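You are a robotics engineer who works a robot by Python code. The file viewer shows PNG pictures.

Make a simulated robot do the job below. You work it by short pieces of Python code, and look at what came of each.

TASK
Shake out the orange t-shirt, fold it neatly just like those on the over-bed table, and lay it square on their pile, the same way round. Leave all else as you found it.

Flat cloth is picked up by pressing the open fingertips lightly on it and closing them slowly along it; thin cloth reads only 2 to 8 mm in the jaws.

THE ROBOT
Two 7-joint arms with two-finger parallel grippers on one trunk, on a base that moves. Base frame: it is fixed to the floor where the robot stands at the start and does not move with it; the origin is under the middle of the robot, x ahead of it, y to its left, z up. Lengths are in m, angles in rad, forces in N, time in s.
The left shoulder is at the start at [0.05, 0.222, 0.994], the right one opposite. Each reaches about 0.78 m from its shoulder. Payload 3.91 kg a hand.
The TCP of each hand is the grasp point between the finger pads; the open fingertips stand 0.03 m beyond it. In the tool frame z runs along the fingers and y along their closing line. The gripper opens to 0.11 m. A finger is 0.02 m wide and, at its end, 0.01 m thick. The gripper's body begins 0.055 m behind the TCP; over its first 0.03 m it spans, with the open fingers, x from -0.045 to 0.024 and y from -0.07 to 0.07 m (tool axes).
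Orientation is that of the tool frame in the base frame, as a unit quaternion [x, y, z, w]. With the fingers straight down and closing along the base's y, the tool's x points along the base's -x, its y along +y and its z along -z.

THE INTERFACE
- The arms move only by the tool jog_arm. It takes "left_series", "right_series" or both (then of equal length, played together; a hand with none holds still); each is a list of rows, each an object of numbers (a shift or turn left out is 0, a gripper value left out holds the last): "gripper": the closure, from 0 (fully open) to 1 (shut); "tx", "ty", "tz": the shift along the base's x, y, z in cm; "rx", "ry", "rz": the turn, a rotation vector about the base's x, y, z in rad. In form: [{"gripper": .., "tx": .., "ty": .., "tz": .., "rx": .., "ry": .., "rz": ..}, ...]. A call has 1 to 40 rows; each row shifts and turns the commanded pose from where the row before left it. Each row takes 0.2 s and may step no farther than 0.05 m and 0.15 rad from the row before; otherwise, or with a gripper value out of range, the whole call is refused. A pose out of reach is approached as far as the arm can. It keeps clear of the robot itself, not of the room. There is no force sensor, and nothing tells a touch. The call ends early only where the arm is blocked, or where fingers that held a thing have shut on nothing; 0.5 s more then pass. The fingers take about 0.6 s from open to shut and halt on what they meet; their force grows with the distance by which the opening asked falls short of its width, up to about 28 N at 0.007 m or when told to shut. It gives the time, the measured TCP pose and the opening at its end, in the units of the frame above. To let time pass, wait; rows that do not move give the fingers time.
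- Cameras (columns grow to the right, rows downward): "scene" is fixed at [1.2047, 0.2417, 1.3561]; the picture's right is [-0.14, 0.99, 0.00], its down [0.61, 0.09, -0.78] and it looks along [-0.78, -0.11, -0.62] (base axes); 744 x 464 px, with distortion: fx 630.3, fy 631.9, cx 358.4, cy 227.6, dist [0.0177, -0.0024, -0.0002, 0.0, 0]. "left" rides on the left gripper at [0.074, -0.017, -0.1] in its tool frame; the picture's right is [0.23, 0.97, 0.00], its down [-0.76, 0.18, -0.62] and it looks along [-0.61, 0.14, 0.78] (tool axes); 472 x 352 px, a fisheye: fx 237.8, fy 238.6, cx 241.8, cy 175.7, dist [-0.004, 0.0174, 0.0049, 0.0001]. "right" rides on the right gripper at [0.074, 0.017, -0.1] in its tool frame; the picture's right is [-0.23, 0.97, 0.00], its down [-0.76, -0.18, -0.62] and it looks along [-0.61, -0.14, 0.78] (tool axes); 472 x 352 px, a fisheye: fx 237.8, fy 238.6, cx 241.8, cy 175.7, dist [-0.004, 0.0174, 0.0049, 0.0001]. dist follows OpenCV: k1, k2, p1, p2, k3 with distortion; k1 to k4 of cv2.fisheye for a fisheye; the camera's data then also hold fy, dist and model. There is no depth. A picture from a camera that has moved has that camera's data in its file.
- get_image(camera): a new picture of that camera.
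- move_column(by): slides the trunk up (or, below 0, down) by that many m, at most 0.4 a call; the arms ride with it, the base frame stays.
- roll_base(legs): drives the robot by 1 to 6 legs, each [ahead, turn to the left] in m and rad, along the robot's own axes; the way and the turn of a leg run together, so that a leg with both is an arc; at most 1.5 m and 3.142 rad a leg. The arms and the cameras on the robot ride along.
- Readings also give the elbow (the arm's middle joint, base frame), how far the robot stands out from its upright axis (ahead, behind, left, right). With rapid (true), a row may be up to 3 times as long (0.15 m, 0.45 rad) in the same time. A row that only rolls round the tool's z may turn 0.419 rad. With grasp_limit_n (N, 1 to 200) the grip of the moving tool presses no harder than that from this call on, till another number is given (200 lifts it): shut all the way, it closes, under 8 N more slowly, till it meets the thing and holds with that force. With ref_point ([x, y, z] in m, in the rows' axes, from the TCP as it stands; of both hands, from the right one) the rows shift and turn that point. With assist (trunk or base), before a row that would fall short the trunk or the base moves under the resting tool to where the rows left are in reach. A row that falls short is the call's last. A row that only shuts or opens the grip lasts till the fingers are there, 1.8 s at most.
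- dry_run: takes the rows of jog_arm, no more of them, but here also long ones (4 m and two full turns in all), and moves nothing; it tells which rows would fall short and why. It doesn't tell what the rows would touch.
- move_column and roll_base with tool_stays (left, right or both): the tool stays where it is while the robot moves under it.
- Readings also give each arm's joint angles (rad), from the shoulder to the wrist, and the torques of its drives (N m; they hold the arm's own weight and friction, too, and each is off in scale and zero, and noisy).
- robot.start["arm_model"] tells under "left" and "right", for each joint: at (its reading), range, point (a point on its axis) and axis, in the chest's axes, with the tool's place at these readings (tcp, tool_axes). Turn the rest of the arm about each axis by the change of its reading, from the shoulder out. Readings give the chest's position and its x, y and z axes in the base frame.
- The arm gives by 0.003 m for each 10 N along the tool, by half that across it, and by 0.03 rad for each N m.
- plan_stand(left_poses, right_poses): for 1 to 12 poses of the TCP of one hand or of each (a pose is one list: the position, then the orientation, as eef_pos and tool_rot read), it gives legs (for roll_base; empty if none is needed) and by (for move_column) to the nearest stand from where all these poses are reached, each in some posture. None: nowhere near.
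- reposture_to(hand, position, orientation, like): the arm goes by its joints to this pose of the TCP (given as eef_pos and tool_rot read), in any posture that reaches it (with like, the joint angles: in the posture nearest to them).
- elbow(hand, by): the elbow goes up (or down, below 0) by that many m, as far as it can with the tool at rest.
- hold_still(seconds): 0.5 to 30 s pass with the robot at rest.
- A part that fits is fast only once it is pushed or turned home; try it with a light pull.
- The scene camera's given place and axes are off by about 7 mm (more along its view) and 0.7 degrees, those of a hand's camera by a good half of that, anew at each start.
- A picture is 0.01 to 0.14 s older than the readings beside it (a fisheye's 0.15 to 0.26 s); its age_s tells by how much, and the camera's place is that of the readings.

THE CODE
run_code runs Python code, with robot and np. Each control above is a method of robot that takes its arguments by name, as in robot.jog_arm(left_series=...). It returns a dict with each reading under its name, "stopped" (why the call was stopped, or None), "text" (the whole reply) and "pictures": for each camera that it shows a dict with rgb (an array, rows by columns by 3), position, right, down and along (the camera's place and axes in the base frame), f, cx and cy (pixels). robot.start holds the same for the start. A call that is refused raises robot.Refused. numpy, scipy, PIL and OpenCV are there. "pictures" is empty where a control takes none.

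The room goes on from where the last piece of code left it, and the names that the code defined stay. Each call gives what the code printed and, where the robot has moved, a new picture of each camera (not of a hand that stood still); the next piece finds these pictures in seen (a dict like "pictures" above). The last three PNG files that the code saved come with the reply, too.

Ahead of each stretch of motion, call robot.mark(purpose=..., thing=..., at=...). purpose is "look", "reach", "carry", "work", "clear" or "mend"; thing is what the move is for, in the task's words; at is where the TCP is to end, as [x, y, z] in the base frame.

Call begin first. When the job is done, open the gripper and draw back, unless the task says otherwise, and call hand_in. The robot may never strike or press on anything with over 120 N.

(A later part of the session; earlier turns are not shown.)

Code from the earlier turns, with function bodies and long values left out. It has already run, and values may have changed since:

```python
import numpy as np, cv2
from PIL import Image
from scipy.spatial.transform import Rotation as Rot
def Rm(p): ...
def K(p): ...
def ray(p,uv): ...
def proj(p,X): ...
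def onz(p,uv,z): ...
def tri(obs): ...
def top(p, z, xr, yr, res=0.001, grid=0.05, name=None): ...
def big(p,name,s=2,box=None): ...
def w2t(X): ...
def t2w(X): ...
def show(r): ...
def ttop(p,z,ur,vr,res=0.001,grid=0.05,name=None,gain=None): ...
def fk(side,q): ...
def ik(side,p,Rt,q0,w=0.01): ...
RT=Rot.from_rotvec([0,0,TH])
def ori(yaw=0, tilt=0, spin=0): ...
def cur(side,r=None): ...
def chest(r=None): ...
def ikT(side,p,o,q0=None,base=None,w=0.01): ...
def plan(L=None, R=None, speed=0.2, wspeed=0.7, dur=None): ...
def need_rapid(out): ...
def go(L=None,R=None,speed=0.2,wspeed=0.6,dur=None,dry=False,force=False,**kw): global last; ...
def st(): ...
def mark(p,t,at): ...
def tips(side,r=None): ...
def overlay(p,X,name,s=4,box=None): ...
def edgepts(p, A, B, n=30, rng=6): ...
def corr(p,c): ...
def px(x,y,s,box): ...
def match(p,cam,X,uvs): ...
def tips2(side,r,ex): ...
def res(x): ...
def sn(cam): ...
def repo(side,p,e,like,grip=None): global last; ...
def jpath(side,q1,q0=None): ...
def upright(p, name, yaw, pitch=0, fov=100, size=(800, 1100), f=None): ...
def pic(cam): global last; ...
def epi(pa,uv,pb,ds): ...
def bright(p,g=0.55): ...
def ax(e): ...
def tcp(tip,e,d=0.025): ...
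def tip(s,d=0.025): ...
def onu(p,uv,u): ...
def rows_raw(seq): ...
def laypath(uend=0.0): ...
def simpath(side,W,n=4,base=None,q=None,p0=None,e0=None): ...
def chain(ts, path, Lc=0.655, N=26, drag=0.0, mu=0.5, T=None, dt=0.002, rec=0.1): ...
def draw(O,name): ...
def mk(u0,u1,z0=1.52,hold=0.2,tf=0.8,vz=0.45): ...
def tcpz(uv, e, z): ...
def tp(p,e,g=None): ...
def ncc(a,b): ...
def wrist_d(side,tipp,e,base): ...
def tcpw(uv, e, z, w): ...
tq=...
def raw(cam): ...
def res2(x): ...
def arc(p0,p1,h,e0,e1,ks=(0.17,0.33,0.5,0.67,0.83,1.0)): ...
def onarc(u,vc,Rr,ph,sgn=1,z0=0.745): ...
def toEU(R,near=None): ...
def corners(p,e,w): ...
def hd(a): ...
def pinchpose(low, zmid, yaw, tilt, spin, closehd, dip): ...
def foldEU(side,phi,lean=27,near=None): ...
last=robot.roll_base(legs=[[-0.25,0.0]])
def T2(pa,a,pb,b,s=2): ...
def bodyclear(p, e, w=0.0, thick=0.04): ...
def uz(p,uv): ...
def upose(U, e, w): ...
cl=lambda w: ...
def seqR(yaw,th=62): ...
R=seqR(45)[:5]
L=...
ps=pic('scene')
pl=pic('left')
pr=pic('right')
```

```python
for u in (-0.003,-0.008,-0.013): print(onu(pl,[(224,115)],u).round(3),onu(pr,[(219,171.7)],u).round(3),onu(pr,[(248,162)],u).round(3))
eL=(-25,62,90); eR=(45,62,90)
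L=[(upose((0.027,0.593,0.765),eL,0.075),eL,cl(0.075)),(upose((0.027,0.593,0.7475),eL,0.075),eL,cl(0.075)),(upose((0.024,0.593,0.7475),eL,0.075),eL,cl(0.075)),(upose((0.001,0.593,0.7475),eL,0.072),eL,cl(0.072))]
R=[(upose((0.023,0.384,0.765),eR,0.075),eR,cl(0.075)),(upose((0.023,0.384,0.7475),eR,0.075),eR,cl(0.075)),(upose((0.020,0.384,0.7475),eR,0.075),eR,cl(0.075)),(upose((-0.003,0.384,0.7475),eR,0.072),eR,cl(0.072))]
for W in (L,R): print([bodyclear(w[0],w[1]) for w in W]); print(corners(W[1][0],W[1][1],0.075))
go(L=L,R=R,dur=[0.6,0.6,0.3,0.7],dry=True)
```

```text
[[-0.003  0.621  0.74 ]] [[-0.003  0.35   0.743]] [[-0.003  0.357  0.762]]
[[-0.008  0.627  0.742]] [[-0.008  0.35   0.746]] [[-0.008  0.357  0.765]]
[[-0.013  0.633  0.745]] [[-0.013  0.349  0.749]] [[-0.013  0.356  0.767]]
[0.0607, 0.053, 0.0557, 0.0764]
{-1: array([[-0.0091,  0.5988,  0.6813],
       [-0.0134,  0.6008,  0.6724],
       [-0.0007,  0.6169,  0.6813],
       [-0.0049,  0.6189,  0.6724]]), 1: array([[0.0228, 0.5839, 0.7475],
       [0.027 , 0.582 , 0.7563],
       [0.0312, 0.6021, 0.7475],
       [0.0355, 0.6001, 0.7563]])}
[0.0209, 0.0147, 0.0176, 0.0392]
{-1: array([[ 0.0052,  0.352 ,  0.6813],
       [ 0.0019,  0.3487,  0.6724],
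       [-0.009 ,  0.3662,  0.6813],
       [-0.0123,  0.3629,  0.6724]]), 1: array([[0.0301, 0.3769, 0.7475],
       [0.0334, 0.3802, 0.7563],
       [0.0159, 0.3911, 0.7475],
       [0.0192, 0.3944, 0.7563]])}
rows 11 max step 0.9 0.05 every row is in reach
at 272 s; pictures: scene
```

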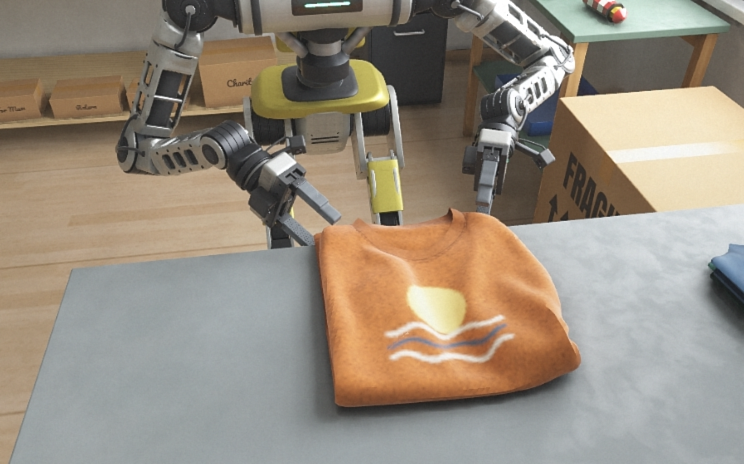

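```python
go(L=L,R=R,dur=[0.6,0.6,0.3,0.7])
for s in ('left','right'):
    p_,o_=cur(s); print(corners(p_,toEU(o_),last[s+'_width'])[1])
ps=pic('scene'); pl=pic('left'); pr=pic('right')
Image.fromarray(np.hstack([np.rot90(pl['rgb'][0:260,100:380],1),np.rot90(pr['rgb'][0:260,100:380],1)])).resize((1560,840),Image.LANCZOS).save('b.png')
ttop(ps,0.755,(-0.1,0.4),(0.28,0.72),res=0.0007,name='c.png');
```

```text
t 274.7 stopped None | L [-0.0373  0.6113  0.7302] 0.0717 | R [-0.0337  0.3525  0.7301] 0.0722 | chest [-0.423  0.411  0.988] hd 0.5
  qL [-0.291, 0.922, -0.251, 2.379, 0.278, -0.651, -1.052] qR [-0.028, 0.494, -0.476, 2.285, -2.635, 0.883, -1.628] oerr [np.float64(0.2), np.float64(0.6)]
[[-0.0024  0.5839  0.7479]
 [ 0.0019  0.582   0.7568]
 [ 0.0061  0.6021  0.7479]
 [ 0.0103  0.6001  0.7568]]
[[ 0.0038  0.3761  0.7483]
 [ 0.0071  0.3795  0.7571]
 [-0.0103  0.3903  0.7481]
 [-0.0071  0.3936  0.757 ]]
at 276 s; pictures: scene, right, left, b.png, c.png
```

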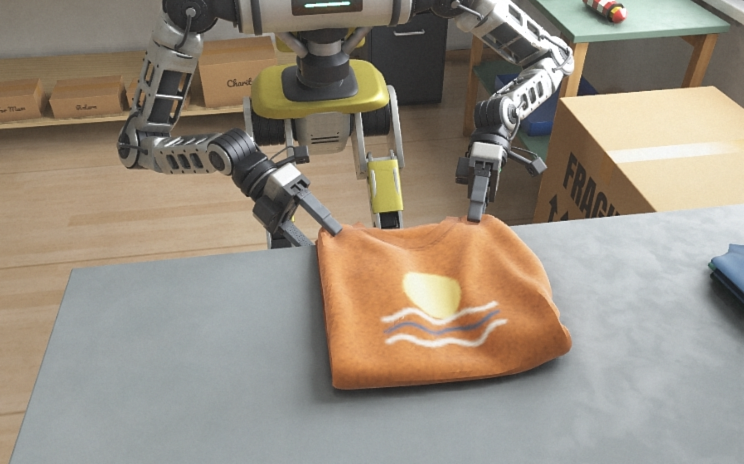

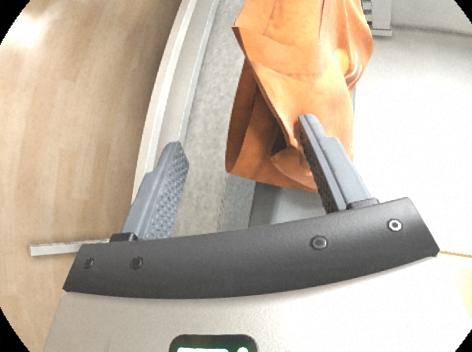

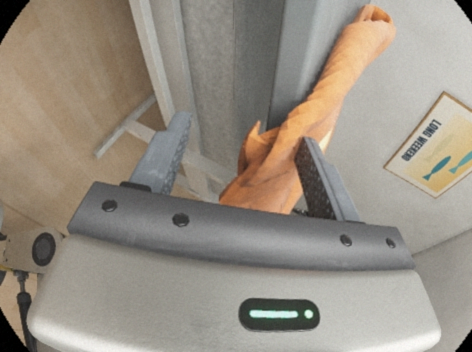

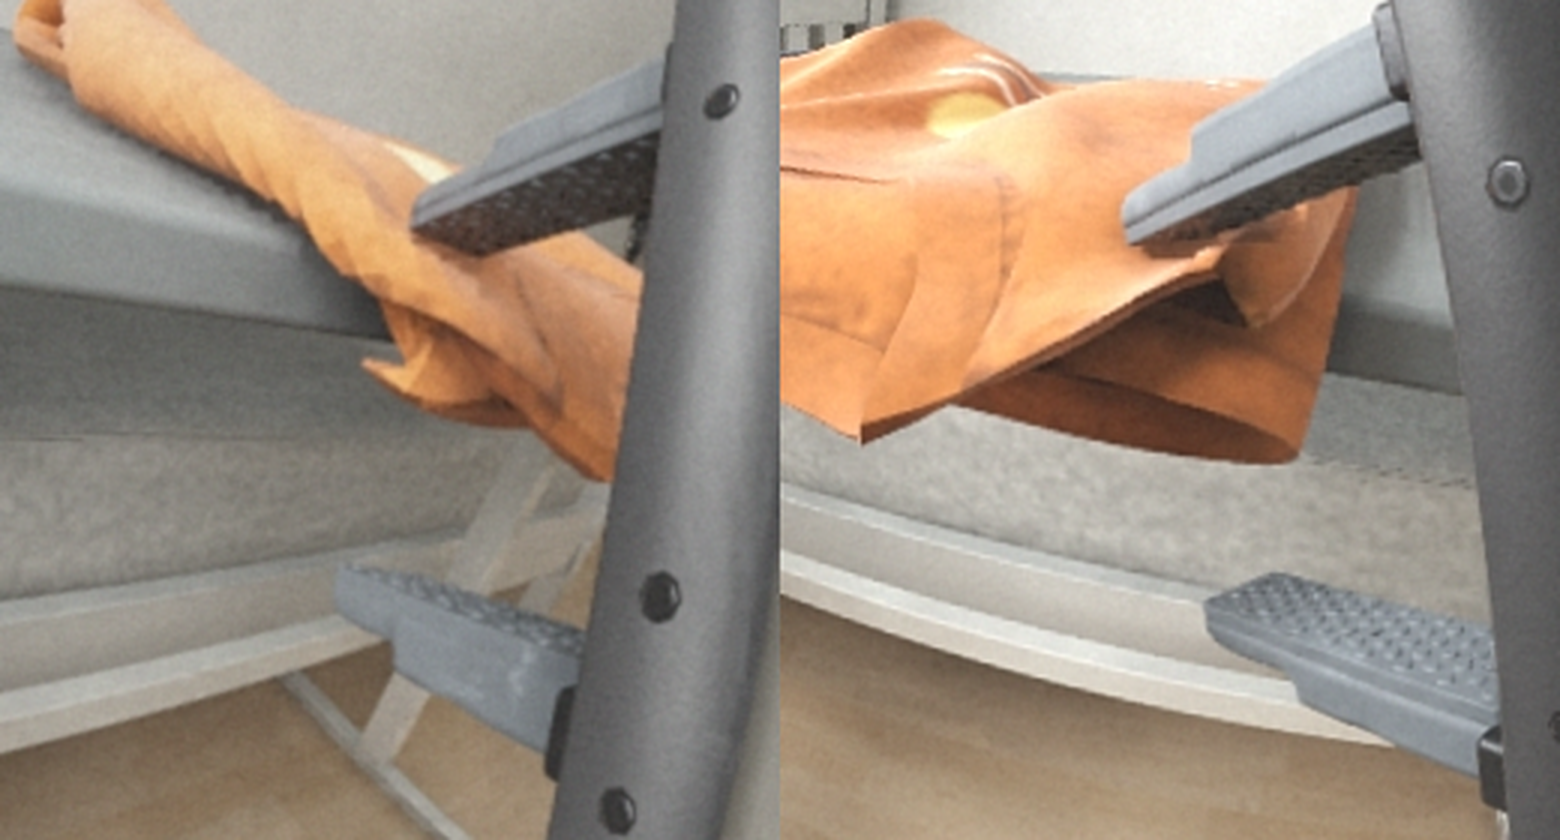

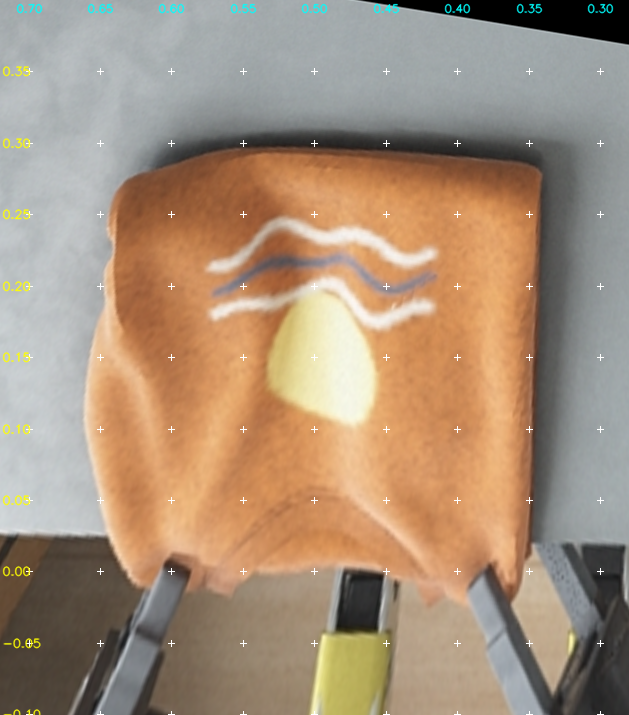

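```python
print(w2t(pl['position']).round(3),w2t(pr['position']).round(3))
for nm,p,q in (('R corner',pr,(225,172.3)),('R front hem',pr,(227,138)),('R front hem2',pr,(240,75)),('R table bottom',pr,(251,200)),('L corner',pl,(259,121.7)),('L hem',pl,(237.5,157)),('L hem2',pl,(243,140))):
    print(nm,[onu(p,[q],u)[0].round(3).tolist() for u in (0.0,-0.005,-0.01,-0.015,-0.02,-0.025)])
big(pl,'a.png',9,(200,90,320,215)); big(pr,'b.png',8,(200,60,340,200))
```

```text
[-0.098  0.719  0.763] [-0.144  0.35   0.794]
R corner [[0.0, 0.351, 0.7], [-0.005, 0.351, 0.704], [-0.01, 0.351, 0.707], [-0.015, 0.351, 0.71], [-0.02, 0.351, 0.713], [-0.025, 0.351, 0.717]]
R front hem [[0.0, 0.376, 0.697], [-0.005, 0.375, 0.701], [-0.01, 0.374, 0.704], [-0.015, 0.373, 0.707], [-0.02, 0.372, 0.711], [-0.025, 0.372, 0.714]]
R front hem2 [[0.0, 0.426, 0.699], [-0.005, 0.424, 0.702], [-0.01, 0.421, 0.706], [-0.015, 0.419, 0.709], [-0.02, 0.416, 0.712], [-0.025, 0.413, 0.716]]
R table bottom [[0.0, 0.336, 0.724], [-0.005, 0.336, 0.727], [-0.01, 0.337, 0.729], [-0.015, 0.337, 0.732], [-0.02, 0.338, 0.734], [-0.025, 0.338, 0.736]]
L corner [[0.0, 0.602, 0.72], [-0.005, 0.608, 0.722], [-0.01, 0.614, 0.724], [-0.015, 0.62, 0.726], [-0.02, 0.626, 0.728], [-0.025, 0.632, 0.731]]
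L hem [[0.0, 0.548, 0.703], [-0.005, 0.556, 0.706], [-0.01, 0.565, 0.709], [-0.015, 0.574, 0.712], [-0.02, 0.582, 0.715], [-0.025, 0.591, 0.718]]
L hem2 [[0.0, 0.575, 0.708], [-0.005, 0.582, 0.711], [-0.01, 0.589, 0.714], [-0.015, 0.597, 0.716], [-0.02, 0.604, 0.719], [-0.025, 0.611, 0.722]]
at 276 s; pictures: a.png, b.png
```

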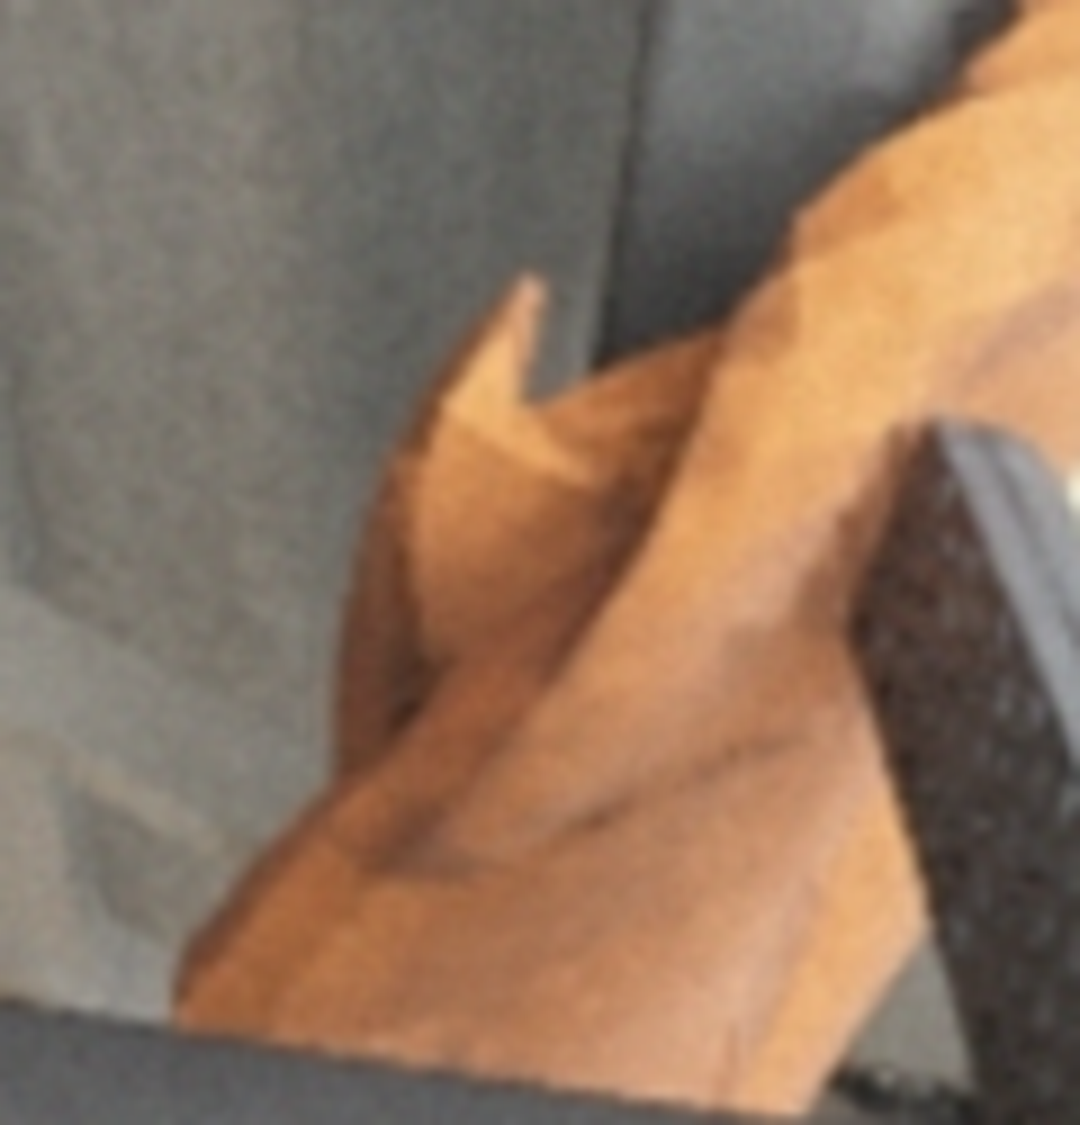

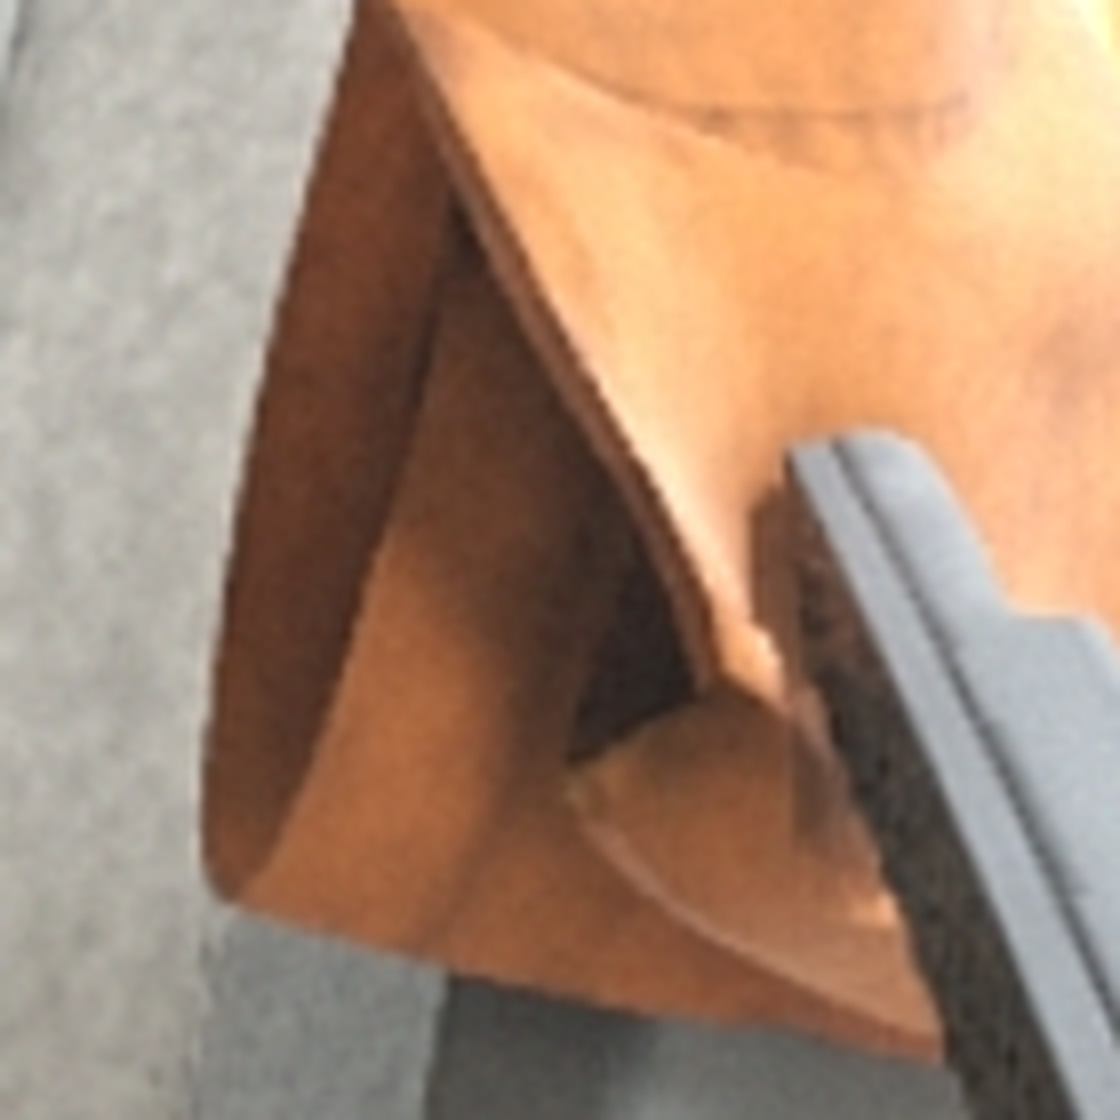

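```python
def lpose(Lo,e,w):
    o=ori(*e); n=o.apply([0,1.,0]); n=n if n[2]>0 else -n
    return np.array(Lo,float)+w/2*n-0.03*o.apply([0,0,1.])
def scoop(v,yaw,du,th=76):
    e=(yaw,th,90); P=[(-0.012,0.688,0.078),(0.012,0.691,0.076),(0.009,0.706,0.061),(-0.003,0.715,0.049),(-0.008,0.727,0.033),(-0.007,0.740,0.012)]
    W=[(lpose((u+du,v,z),e if i else (yaw,70,90),w),e if i else (yaw,70,90),cl(w)) for i,(u,z,w) in enumerate(P)]
    W+=[(lpose((-0.007+du,v,0.742),e,0.008),e,1.0),(lpose((-0.007+du,v,0.742),e,0.008),e,1.0)]
    return W,P
L,P=scoop(0.591,-25,0.002); R,_=scoop(0.386,45,-0.002)
def fingerclear(p,e,w):
    o=ori(*e); X,Y,Z=np.meshgrid([-0.01,0,0.01],[-w/2,-w/2-0.01],np.linspace(0.03,-0.03,13))
    n=o.apply([0,1.,0]); Y=Y if n[2]>0 else -Y
    Q=p+o.apply(np.c_[X.ravel(),Y.ravel(),Z.ravel()])
    du=(-0.0045+0.0147*Q[:,1])-Q[:,0]; dz=np.maximum(Q[:,2]-0.74,0.723-Q[:,2])
    return round(float(np.where((du<0)&(dz<0),np.maximum(du,dz),np.hypot(np.maximum(du,0),np.maximum(dz,0))).min()),4)
D=[0.5,0.5,0.5,0.6,0.6,0.6,0.4,0.5]
out,tr=plan(L,R,dur=D)
for s in tr: print([fingerclear(x[:3],x[3:6],max(0.008,(1-x[6])*0.11)) for x in tr[s]]); print([bodyclear(x[:3],x[3:6]) for x in tr[s]])
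go(L=L,R=R,dur=D,dry=True); simpath('right',R);
```

```text
[0.0441, 0.0385, 0.0341, 0.0296, 0.0272, 0.0229, 0.016, 0.0122, 0.0106, 0.0092, 0.0066, 0.005, 0.0059, 0.0061, 0.0058, 0.0053, 0.0052, 0.0054, 0.0055, 0.0055, 0.0055]
[0.0737, 0.0689, 0.0625, 0.0531, 0.048, 0.0495, 0.0527, 0.0562, 0.0611, 0.0661, 0.0696, 0.0726, 0.0748, 0.0759, 0.0766, 0.0772, 0.0775, 0.0777, 0.0778, 0.0778, 0.0778]
[0.0407, 0.0366, 0.0326, 0.0275, 0.0247, 0.0206, 0.014, 0.0105, 0.0092, 0.0083, 0.0062, 0.0033, 0.0038, 0.0039, 0.0036, 0.0032, 0.0033, 0.0036, 0.0036, 0.0036, 0.0036]
[0.0381, 0.0344, 0.0282, 0.0175, 0.0116, 0.0126, 0.0156, 0.0189, 0.0237, 0.0286, 0.032, 0.0347, 0.0367, 0.0374, 0.0379, 0.0382, 0.0385, 0.0387, 0.0387, 0.0387, 0.0387]
rows 21 max step 1.2 0.06 every row is in reach
right [-0.025  0.375  0.735] [-0.04  0.43 -0.51  2.22 -2.67  0.72 -1.67] 0.0 0.0 [-0.363  0.074  0.713]
right [-0.004  0.372  0.735] [-0.    0.46 -0.52  2.13 -2.58  0.54 -1.72] 0.0 0.0 [-0.354  0.065  0.717]
right [-0.008  0.371  0.743] [-0.02  0.46 -0.51  2.17 -2.58  0.56 -1.71] 0.0 0.0 [-0.356  0.065  0.717]
right [-0.021  0.37   0.746] [-0.06  0.47 -0.5   2.21 -2.61  0.57 -1.71] 0.0 0.0 [-0.368  0.064  0.717]
right [-0.028  0.368  0.75 ] [-0.08  0.47 -0.49  2.24 -2.62  0.59 -1.7 ] 0.0 0.0 [-0.374  0.062  0.718]
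right [-0.029  0.366  0.753] [-0.08  0.47 -0.48  2.25 -2.61  0.6  -1.7 ] 0.0 0.0 [-0.374  0.062  0.718]
right [-0.029  0.366  0.753] [-0.08  0.47 -0.48  2.26 -2.61  0.6  -1.7 ] 0.0 0.0 [-0.375  0.061  0.718]
right [-0.029  0.366  0.753] [-0.08  0.47 -0.48  2.26 -2.61  0.6  -1.7 ] 0.0 0.0 [-0.375  0.061  0.718]
at 276 s; pictures: scene
```

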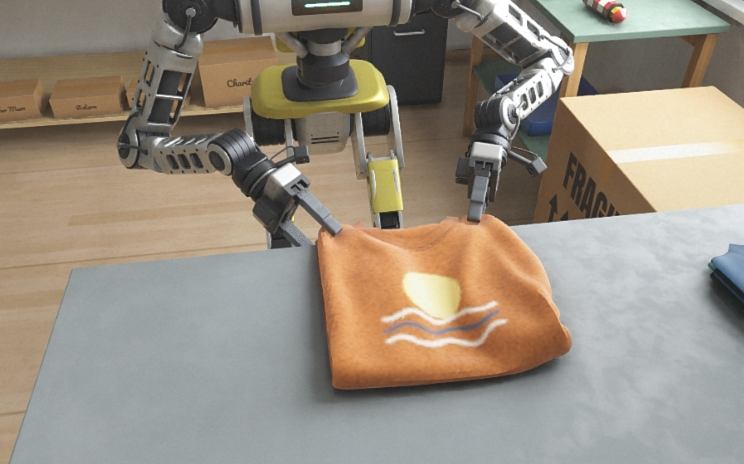

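```python
go(L=L[:5],R=R[:5],dur=D[:5])
ps=pic('scene'); pl=pic('left'); pr=pic('right')
Image.fromarray(np.hstack([np.rot90(pl['rgb'][40:230,150:350],1),np.rot90(pr['rgb'][40:230,140:340],1)])).resize((1710,900),Image.LANCZOS).save('b.png')
```

```text
t 278.9 stopped None | L [-0.0284  0.6015  0.7504] 0.0316 | R [-0.0276  0.3686  0.7499] 0.0314 | chest [-0.423  0.411  0.988] hd 0.5
  qL [-0.368, 0.785, -0.204, 2.337, 0.122, -0.401, -1.061] qR [-0.08, 0.469, -0.489, 2.244, -2.627, 0.593, -1.688] oerr [np.float64(0.3), np.float64(0.3)]
at 279 s; pictures: scene, right, left, b.png
```

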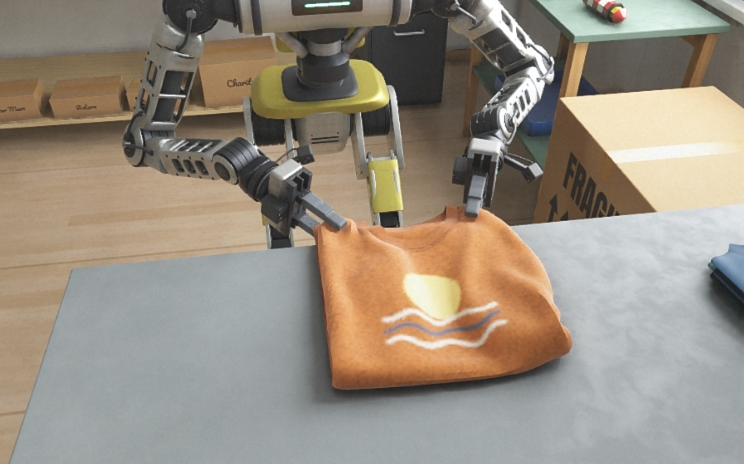

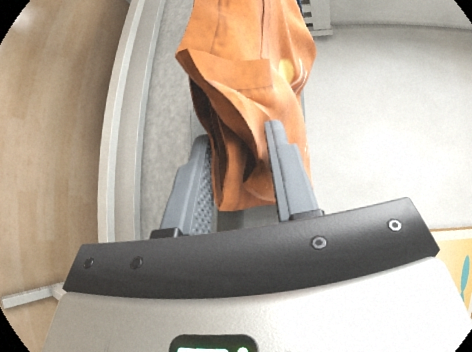

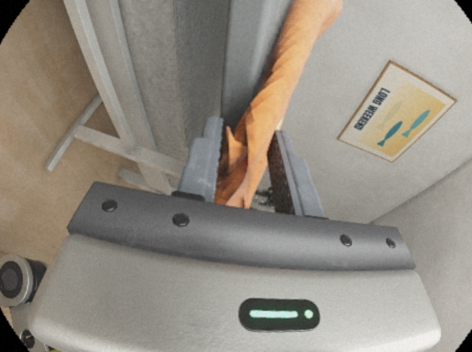

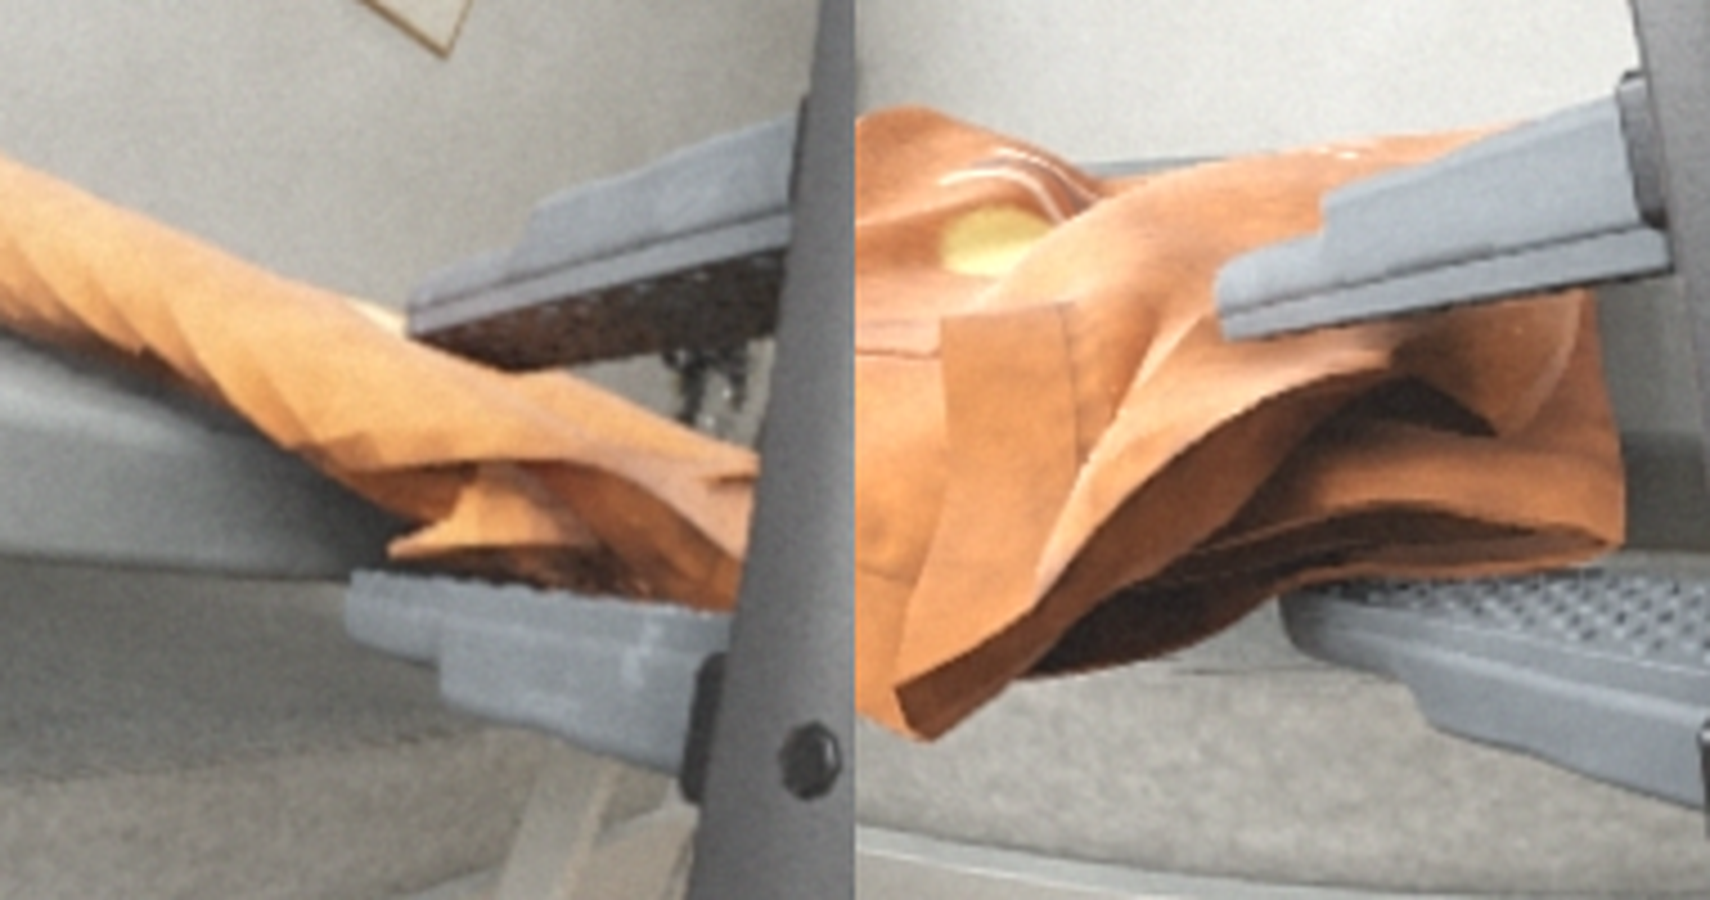

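```python
go(L=L[5:],R=R[5:],dur=D[5:])
ps=pic('scene'); pl=pic('left'); pr=pic('right')
Image.fromarray(np.hstack([np.rot90(pl['rgb'][40:230,150:350],1),np.rot90(pr['rgb'][40:230,140:340],1)])).resize((1710,900),Image.LANCZOS).save('b.png')
big(ps,'s.png',2)
print(tip('left',0.03),tip('right',0.03))
```

```text
t 280.8 stopped None | L [-0.03    0.6026  0.7537] 0.0073 | R [-0.0286  0.3661  0.7536] 0.0087 | chest [-0.423  0.411  0.988] hd 0.5
  qL [-0.377, 0.792, -0.194, 2.351, 0.12, -0.408, -1.059] qR [-0.073, 0.489, -0.487, 2.255, -2.606, 0.59, -1.688] oerr [np.float64(0.3), np.float64(0.3)]
[-0.00364     0.59028908  0.74640818] [-0.00813413  0.38673561  0.74630942]
at 281 s; pictures: scene, right, left, b.png, s.png
```

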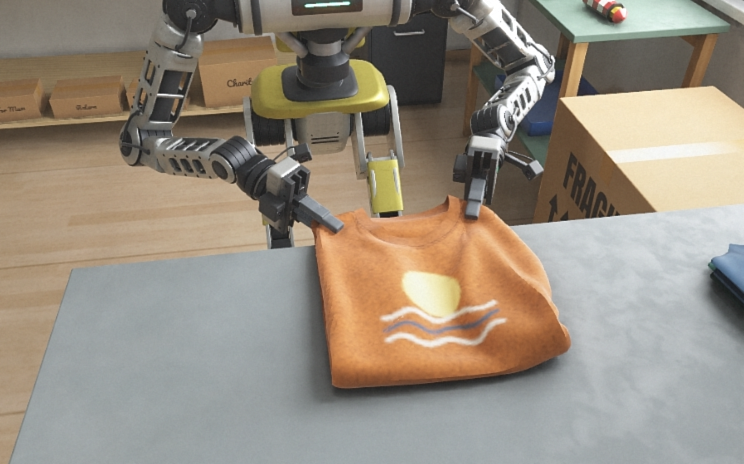

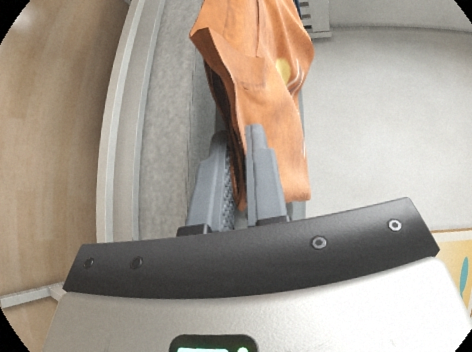

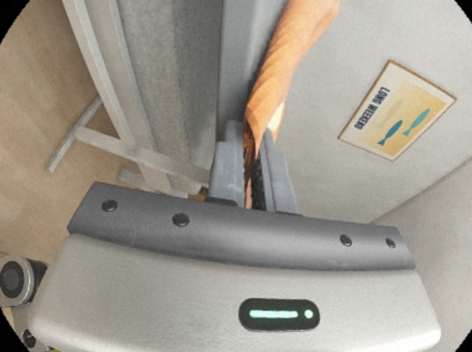

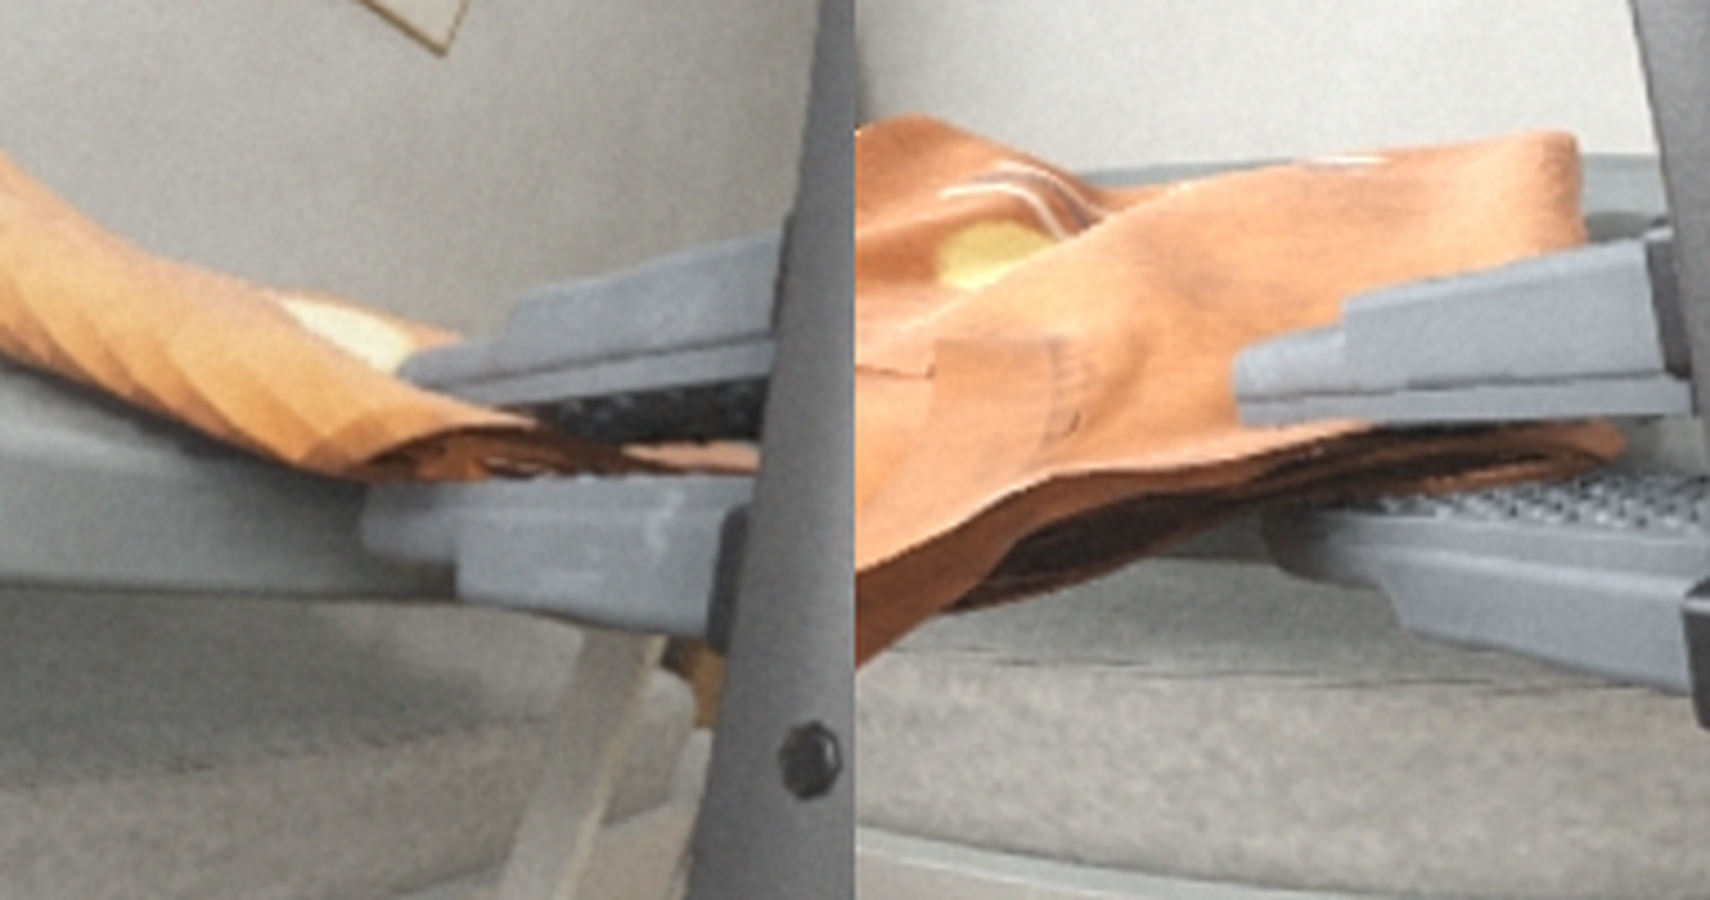

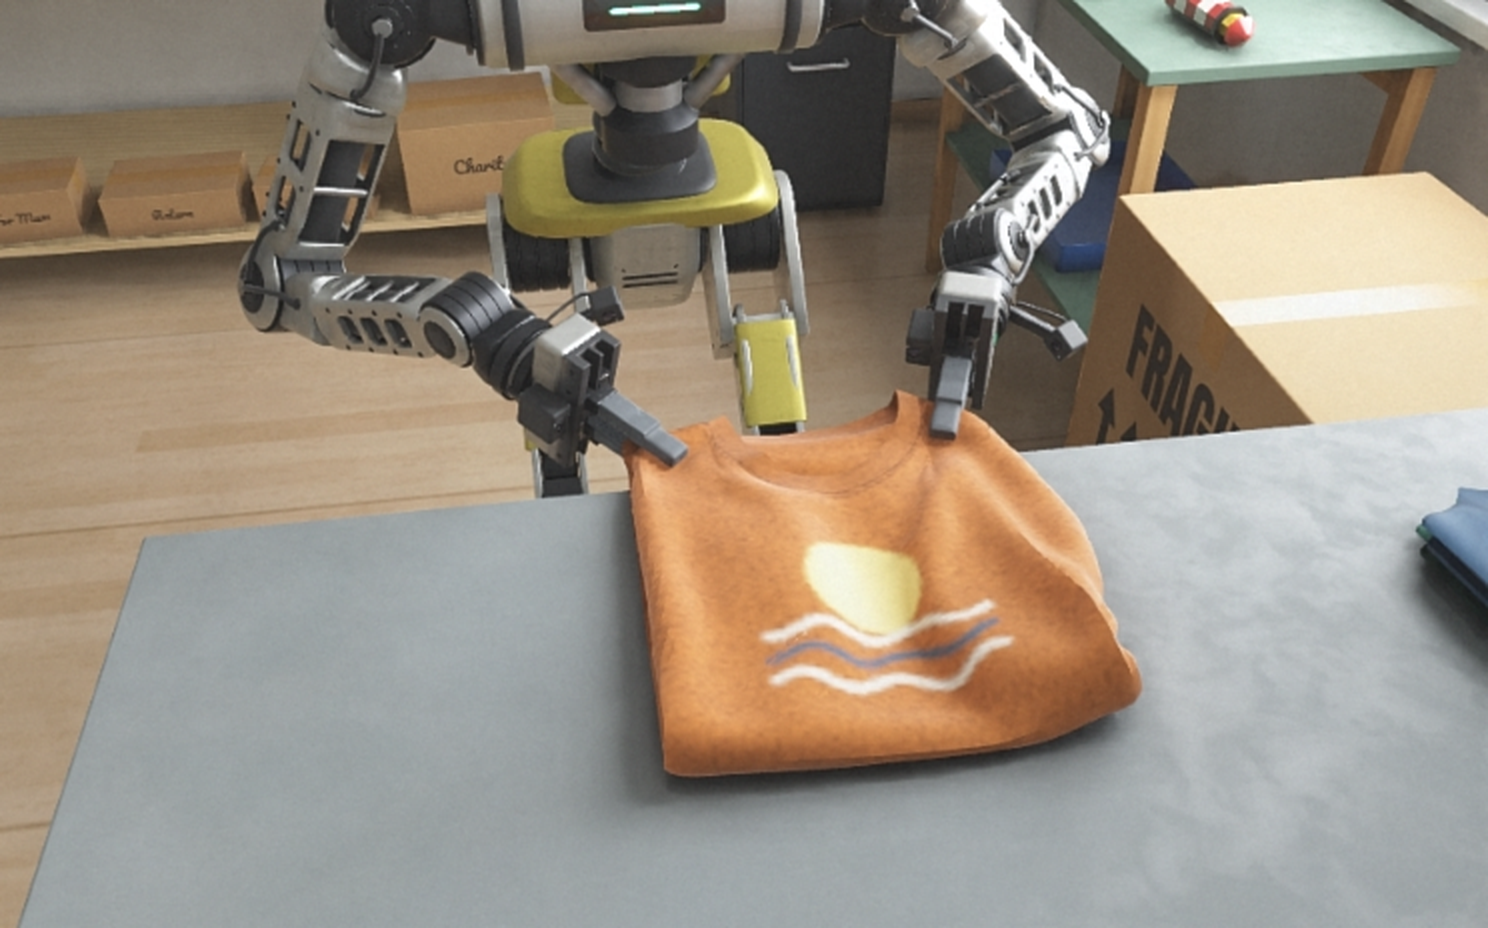

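```python
for nm,q,z in (('cabinet',(800,208),0),('cabinet r',(882,205),0),('green leg',(935,272),0),('green shelf',(1090,340),0.15),('shelf',(300,240),0.1),('shelf',(10,255),0.1),('box top',(1120,197),0.66),('box top',(1310,422),0.66),('box top',(1422,172),0.66),('box edge',(1072,440),0.1)):
    print(nm,w2t(onz(ps,[(q[0]/2,q[1]/2)],z)[0]).round(2))
print(last['stands out'])
print({k:v for k,v in robot.start.items() if k in ('stands out','trunk travel left (down, up)','chest position','robot x, y, heading')})
def wpose(p,e): return list(map(float,t2w(p)))+list(map(float,(RT*ori(*e)).as_quat()))
def rot4(e,a=4): return np.array(e,float)+[a,0,0]
PL=[tq((0.46,1.135,1.10),rot4(foldEU('left',50,25))),tq((0.171,1.113,0.79),rot4(foldEU('left',60,25)))]
PR=[tq((0.47,0.93,1.10),rot4(foldEU('right',50,42))),tq((0.181,0.909,0.79),rot4(foldEU('right',60,42)))]
r=robot.plan_stand(left_poses=[wpose(w[0],w[1]) for w in PL],right_poses=[wpose(w[0],w[1]) for w in PR]); print(r['text'] if isinstance(r,dict) else r)
```

```text
cabinet [-1.85  0.9   0.  ]
cabinet r [-1.83  1.09  0.  ]
green leg [-1.51  1.12  0.  ]
green shelf [-0.99  1.23  0.15]
shelf [-1.7  -0.19  0.1 ]
shelf [-1.73 -0.76  0.1 ]
box top [-0.54  0.99  0.66]
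box top [-0.09  0.98  0.66]
box top [-0.54  1.38  0.66]
box edge [-0.78  1.12  0.1 ]
[0.43, 0.29, 0.5, 0.42]
{'trunk travel left (down, up)': [-0.236, 0.246], 'robot x, y, heading': [0.0001, -0.0017, 0.001], 'stands out': [0.52, 0.29, 0.54, 0.38], 'chest position': [-0.0, 0.0, 0.9942]}
legs: None
by: None
at 281 s; pictures: scene
```

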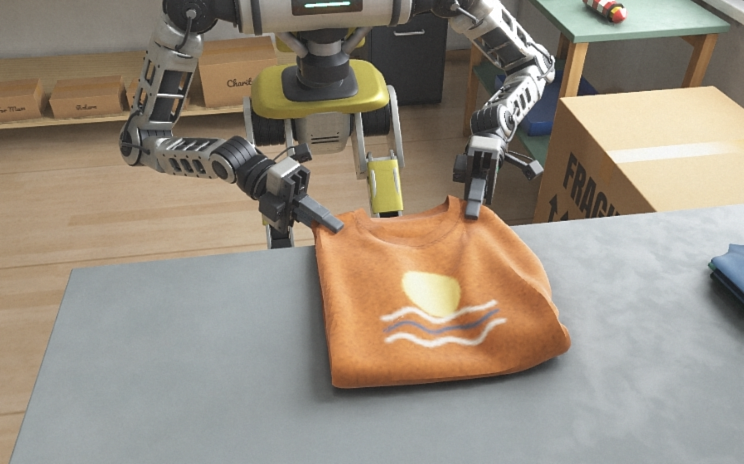

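```python
def foot(u,v,h):
    c,s=np.cos(np.radians(h)),np.sin(np.radians(h))
    X=np.array([[x,y] for x in np.linspace(-0.30,0.25,12) for y in (-0.21,0.21)]+[[x,y] for x in (-0.3,0.25) for y in np.linspace(-0.21,0.21,7)])
    P=np.c_[u+c*X[:,0]-s*X[:,1],v+s*X[:,0]+c*X[:,1]]
    du=np.maximum(-0.56-P[:,0],P[:,0]+0.03); dv=0.975-P[:,1]
    box=np.where((du<0)&(dv<0),np.maximum(du,dv),np.hypot(np.maximum(du,0),np.maximum(dv,0))).min()
    X=np.array([[0.13,0.19],[0.13,-0.19],[-0.15,0.19],[-0.15,-0.19]]); tab=-(u+c*X[:,0]-s*X[:,1]).max()
    return round(box,3),round(tab,3)
AXH=4.0
def pilepose(side,s,z,phi,lam=None,mid=(0.176,1.011),axh=None):
    axh=AXH if axh is None else axh
    lam=lam or (25 if side=='left' else 43)
    off=(0.002,0.103) if side=='left' else (-0.002,-0.103)
    a=np.radians(axh); x=s+off[0]; y=off[1]
    return tq((mid[0]+np.cos(a)*x-np.sin(a)*y,mid[1]+np.sin(a)*x+np.cos(a)*y,z),foldEU(side,phi,lam)+[axh,0,0])
PATH=[(0.29,1.10,45),(0.28,1.06,45),(0.19,1.025,48),(0.10,0.955,52),(0.035,0.87,57),(0.0,0.795,62)]
def wd(side,w,B):
    o=ori(*w[1]); wr=w[0]-0.19*o.apply([0,0,1.]); h=np.radians(B[2]); sy=0.222 if side=='left' else -0.222
    sh=np.array([B[0]+0.05*np.cos(h)-sy*np.sin(h),B[1]+0.05*np.sin(h)+sy*np.cos(h),B[3]])
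    lat=-(wr[0]-B[0])*np.sin(h)+(wr[1]-B[1])*np.cos(h)
    return np.linalg.norm(wr-sh),lat
res=[]
for u in np.arange(-0.36,-0.17,0.02):
  for v in np.arange(0.6,0.76,0.02):
    for h in (0,5,10,15,20,25,30):
      b,t=foot(u,v,h)
      if b<0.035 or t<0.04: continue
      for z in (1.0,1.05,1.1,1.15):
        B=(u,v,h,z); dl=[wd('left',pilepose('left',*p),B) for p in PATH]; dr=[wd('right',pilepose('right',*p),B) for p in PATH]
        m=min(0.575-max(x[0] for x in dl+dr),min(x[0] for x in dl+dr)-0.225,0.18-max(x[1] for x in dr))
        res.append((round(m,3),round(u,2),round(v,2),h,z,b,t))
res.sort(reverse=True)
for r in res[:12]: print(r)
print([r for r in res if r[2]<=0.665][:5]); print([r for r in res if r[3]>=15][:5])
```

```text
(np.float64(0.004), np.float64(-0.18), np.float64(0.72), 0, 1.15, np.float64(0.045), np.float64(0.05))
(np.float64(-0.004), np.float64(-0.18), np.float64(0.72), 0, 1.1, np.float64(0.045), np.float64(0.05))
(np.float64(-0.004), np.float64(-0.2), np.float64(0.7), 5, 1.15, np.float64(0.05), np.float64(0.054))
(np.float64(-0.006), np.float64(-0.18), np.float64(0.7), 0, 1.15, np.float64(0.065), np.float64(0.05))
(np.float64(-0.011), np.float64(-0.2), np.float64(0.7), 5, 1.1, np.float64(0.05), np.float64(0.054))
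(np.float64(-0.013), np.float64(-0.18), np.float64(0.7), 0, 1.1, np.float64(0.065), np.float64(0.05))
(np.float64(-0.013), np.float64(-0.2), np.float64(0.72), 0, 1.15, np.float64(0.045), np.float64(0.07))
(np.float64(-0.014), np.float64(-0.2), np.float64(0.68), 5, 1.15, np.float64(0.069), np.float64(0.054))
(np.float64(-0.015), np.float64(-0.18), np.float64(0.72), 0, 1.05, np.float64(0.045), np.float64(0.05))
(np.float64(-0.016), np.float64(-0.18), np.float64(0.68), 0, 1.15, np.float64(0.085), np.float64(0.05))
(np.float64(-0.021), np.float64(-0.2), np.float64(0.72), 0, 1.1, np.float64(0.045), np.float64(0.07))
(np.float64(-0.021), np.float64(-0.22), np.float64(0.7), 5, 1.15, np.float64(0.048), np.float64(0.074))
[(np.float64(-0.025), np.float64(-0.2), np.float64(0.66), 5, 1.15, np.float64(0.089), np.float64(0.054)), (np.float64(-0.027), np.float64(-0.18), np.float64(0.66), 0, 1.15, np.float64(0.105), np.float64(0.05)), (np.float64(-0.032), np.float64(-0.2), np.float64(0.66), 5, 1.1, np.float64(0.089), np.float64(0.054)), (np.float64(-0.034), np.float64(-0.18), np.float64(0.66), 0, 1.1, np.float64(0.105), np.float64(0.05)), (np.float64(-0.036), np.float64(-0.2), np.float64(0.64), 5, 1.15, np.float64(0.109), np.float64(0.054))]
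[(np.float64(-0.066), np.float64(-0.22), np.float64(0.66), 15, 1.15, np.float64(0.047), np.float64(0.045)), (np.float64(-0.075), np.float64(-0.22), np.float64(0.66), 15, 1.1, np.float64(0.047), np.float64(0.045)), (np.float64(-0.076), np.float64(-0.22), np.float64(0.64), 15, 1.15, np.float64(0.067), np.float64(0.045)), (np.float64(-0.083), np.float64(-0.24), np.float64(0.66), 15, 1.15, np.float64(0.047), np.float64(0.065)), (np.float64(-0.085), np.float64(-0.22), np.float64(0.64), 15, 1.1, np.float64(0.067), np.float64(0.045))]
at 281 s; pictures: none, as the robot has not moved
```

```python
PATH=[(0.275,1.10,72),(0.265,1.06,72),(0.18,1.025,70),(0.10,0.955,68),(0.035,0.87,65),(0.0,0.795,62)]
res=[]
for u in np.arange(-0.36,-0.17,0.02):
  for v in np.arange(0.6,0.76,0.01):
    for h in (0,3,6,9,12,15,20):
      b,t=foot(u,v,h)
      if b<0.035 or t<0.04: continue
      for z in (0.95,1.0,1.05,1.1,1.15):
        B=(u,v,h,z); dl=[wd('left',pilepose('left',*p,lam=22),B) for p in PATH]; dr=[wd('right',pilepose('right',*p),B) for p in PATH]
        m=min(0.575-max(x[0] for x in dl+dr),min(x[0] for x in dl+dr)-0.225,0.18-max(x[1] for x in dr))
        res.append((round(float(m),3),round(float(u),2),round(float(v),2),h,z,float(b),float(t),round(float(dl[0][0]),3),round(float(dr[0][0]),3),round(float(dr[0][1]),3)))
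res.sort(reverse=True)
for r in res[:10]: print(r)
print([r for r in res if r[2]<=0.685][:3]); print([r for r in res if r[1]<=-0.22][:3])
B=(-0.20,0.70,4,1.05)
for s in ('left','right'):
    lam=22 if s=='left' else 43
    lift=[tq((0.05,0.59 if s=='left' else 0.387,0.87),foldEU(s,68,lam)),tq((0.15,0.59 if s=='left' else 0.387,1.0),foldEU(s,68,lam)),tq((0.22,0.59 if s=='left' else 0.387,1.10),foldEU(s,70,lam))]
    q=simpath(s,lift)
    p,o=ikT,None
    # pose as it would ride with the base
    rel=lift[-1][0]-np.array([-0.423,0.411,0.988]); a=np.radians(B[2]-0.5); Rz=Rot.from_euler('z',a)
    p0=np.array([B[0],B[1],B[3]])+Rz.apply(rel)
    simpath(s,[pilepose(s,*p,lam=lam) for p in PATH],base=B,q=q,p0=p0,e0=lift[-1][1]+[B[2],0,0])
```

```text
(0.068, -0.18, 0.72, 3, 1.15, 0.037, 0.04, 0.465, 0.507, 0.021)
(0.065, -0.18, 0.72, 3, 1.1, 0.037, 0.04, 0.47, 0.51, 0.021)
(0.063, -0.18, 0.71, 3, 1.15, 0.047, 0.04, 0.471, 0.512, 0.031)
(0.063, -0.2, 0.7, 9, 1.15, 0.036, 0.042, 0.511, 0.512, -0.014)
(0.062, -0.18, 0.73, 0, 1.15, 0.035, 0.05, 0.451, 0.513, 0.037)
(0.06, -0.18, 0.71, 3, 1.1, 0.047, 0.04, 0.475, 0.515, 0.031)
(0.06, -0.2, 0.7, 9, 1.1, 0.036, 0.042, 0.515, 0.514, -0.014)
(0.059, -0.18, 0.73, 0, 1.1, 0.035, 0.05, 0.456, 0.516, 0.037)
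(0.058, -0.18, 0.72, 3, 1.05, 0.037, 0.04, 0.479, 0.517, 0.021)
(0.058, -0.2, 0.69, 9, 1.15, 0.046, 0.042, 0.517, 0.517, -0.004)
[(0.052, -0.2, 0.68, 9, 1.15, 0.056, 0.042, 0.522, 0.523, 0.006), (0.049, -0.2, 0.68, 9, 1.1, 0.056, 0.042, 0.526, 0.525, 0.006), (0.046, -0.18, 0.68, 3, 1.15, 0.077, 0.04, 0.489, 0.529, 0.061)]
[(0.047, -0.22, 0.7, 9, 1.15, 0.036, 0.062, 0.528, 0.528, -0.017), (0.043, -0.22, 0.7, 9, 1.1, 0.036, 0.062, 0.532, 0.531, -0.017), (0.041, -0.22, 0.69, 9, 1.15, 0.045, 0.062, 0.534, 0.534, -0.007)]
left [0.024 0.601 0.88 ] [ 0.26  0.88 -0.25  2.43  0.59 -1.01 -0.91] 0.0 0.0 [-0.307  0.86   0.806]
left [0.124 0.601 1.01 ] [ 0.95  0.69 -0.4   2.01  0.84 -1.27 -1.07] 0.0 0.0 [-0.174  0.818  0.866]
left [0.194 0.601 1.11 ] [ 1.32  0.51 -0.47  1.57  0.88 -1.29 -1.24] 0.0 0.0 [-0.115  0.774  0.941]
left [0.418 1.142 1.109] [ 1.17  0.75 -0.21  1.18  1.25 -1.15 -1.89] 0.0 0.0 [0.03  1.14  0.981]
left [0.408 1.142 1.069] [ 1.    0.79 -0.17  1.29  1.29 -1.09 -1.89] 0.0 0.0 [0.009 1.146 0.953]
left [0.324 1.136 1.035] [ 0.57  0.95  0.08  1.68  1.37 -1.08 -1.74] 0.0 0.0 [-0.073  1.175  0.917]
left [0.244 1.13  0.965] [ 0.06  0.84  0.5   1.96  1.38 -1.11 -1.79] 0.0 0.0 [-0.153  1.155  0.86 ]
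left [0.18  1.126 0.882] [-0.26  0.61  0.69  2.08  1.41 -1.13 -1.98] 0.0 0.0 [-0.224  1.103  0.818]
left [0.146 1.123 0.808] [-0.4   0.47  0.7   2.05  1.43 -1.09 -2.19] 0.0 0.0 [-0.263  1.065  0.805]
right [0.03  0.367 0.878] [ 0.35  0.31 -0.36  2.28 -2.48  1.12 -1.32] 0.0 0.0 [-0.255  0.105  0.726]
right [0.13  0.367 1.008] [ 0.91  0.21 -0.33  1.86 -2.32  1.29 -1.32] 0.0 0.0 [-0.128  0.134  0.823]
right [0.199 0.367 1.108] [ 1.28  0.13 -0.31  1.41 -2.25  1.27 -1.46] 0.0 0.0 [-0.082  0.159  0.921]
right [0.436 0.905 1.107] [ 1.33 -0.29 -0.53  0.94 -2.55  0.84 -1.39] 0.0 0.0 [0.137 0.595 0.999]
right [0.426 0.905 1.067] [ 1.2  -0.26 -0.57  1.06 -2.6   0.82 -1.36] 0.0 0.0 [0.13  0.588 0.963]
right [0.342 0.899 1.033] [ 0.95 -0.21 -0.66  1.52 -2.8   1.03 -1.15] 0.0 0.0 [0.102 0.574 0.894]
right [0.262 0.893 0.963] [ 1.37  0.18 -1.46  1.81 -2.81  0.9  -0.14] 0.0024 0.035 [0.158 0.467 0.994]
right [0.198 0.889 0.879] [ 2.18 -0.35 -2.31  1.93 -2.81  0.97  1.21] 0.0107 0.148 [0.089 0.614 1.197]
right [0.163 0.886 0.805] [ 1.92 -0.35 -2.3   1.9  -2.81  1.08  1.08] 0.014 0.201 [0.119 0.616 1.131]
at 281 s; pictures: none, as the robot has not moved
```

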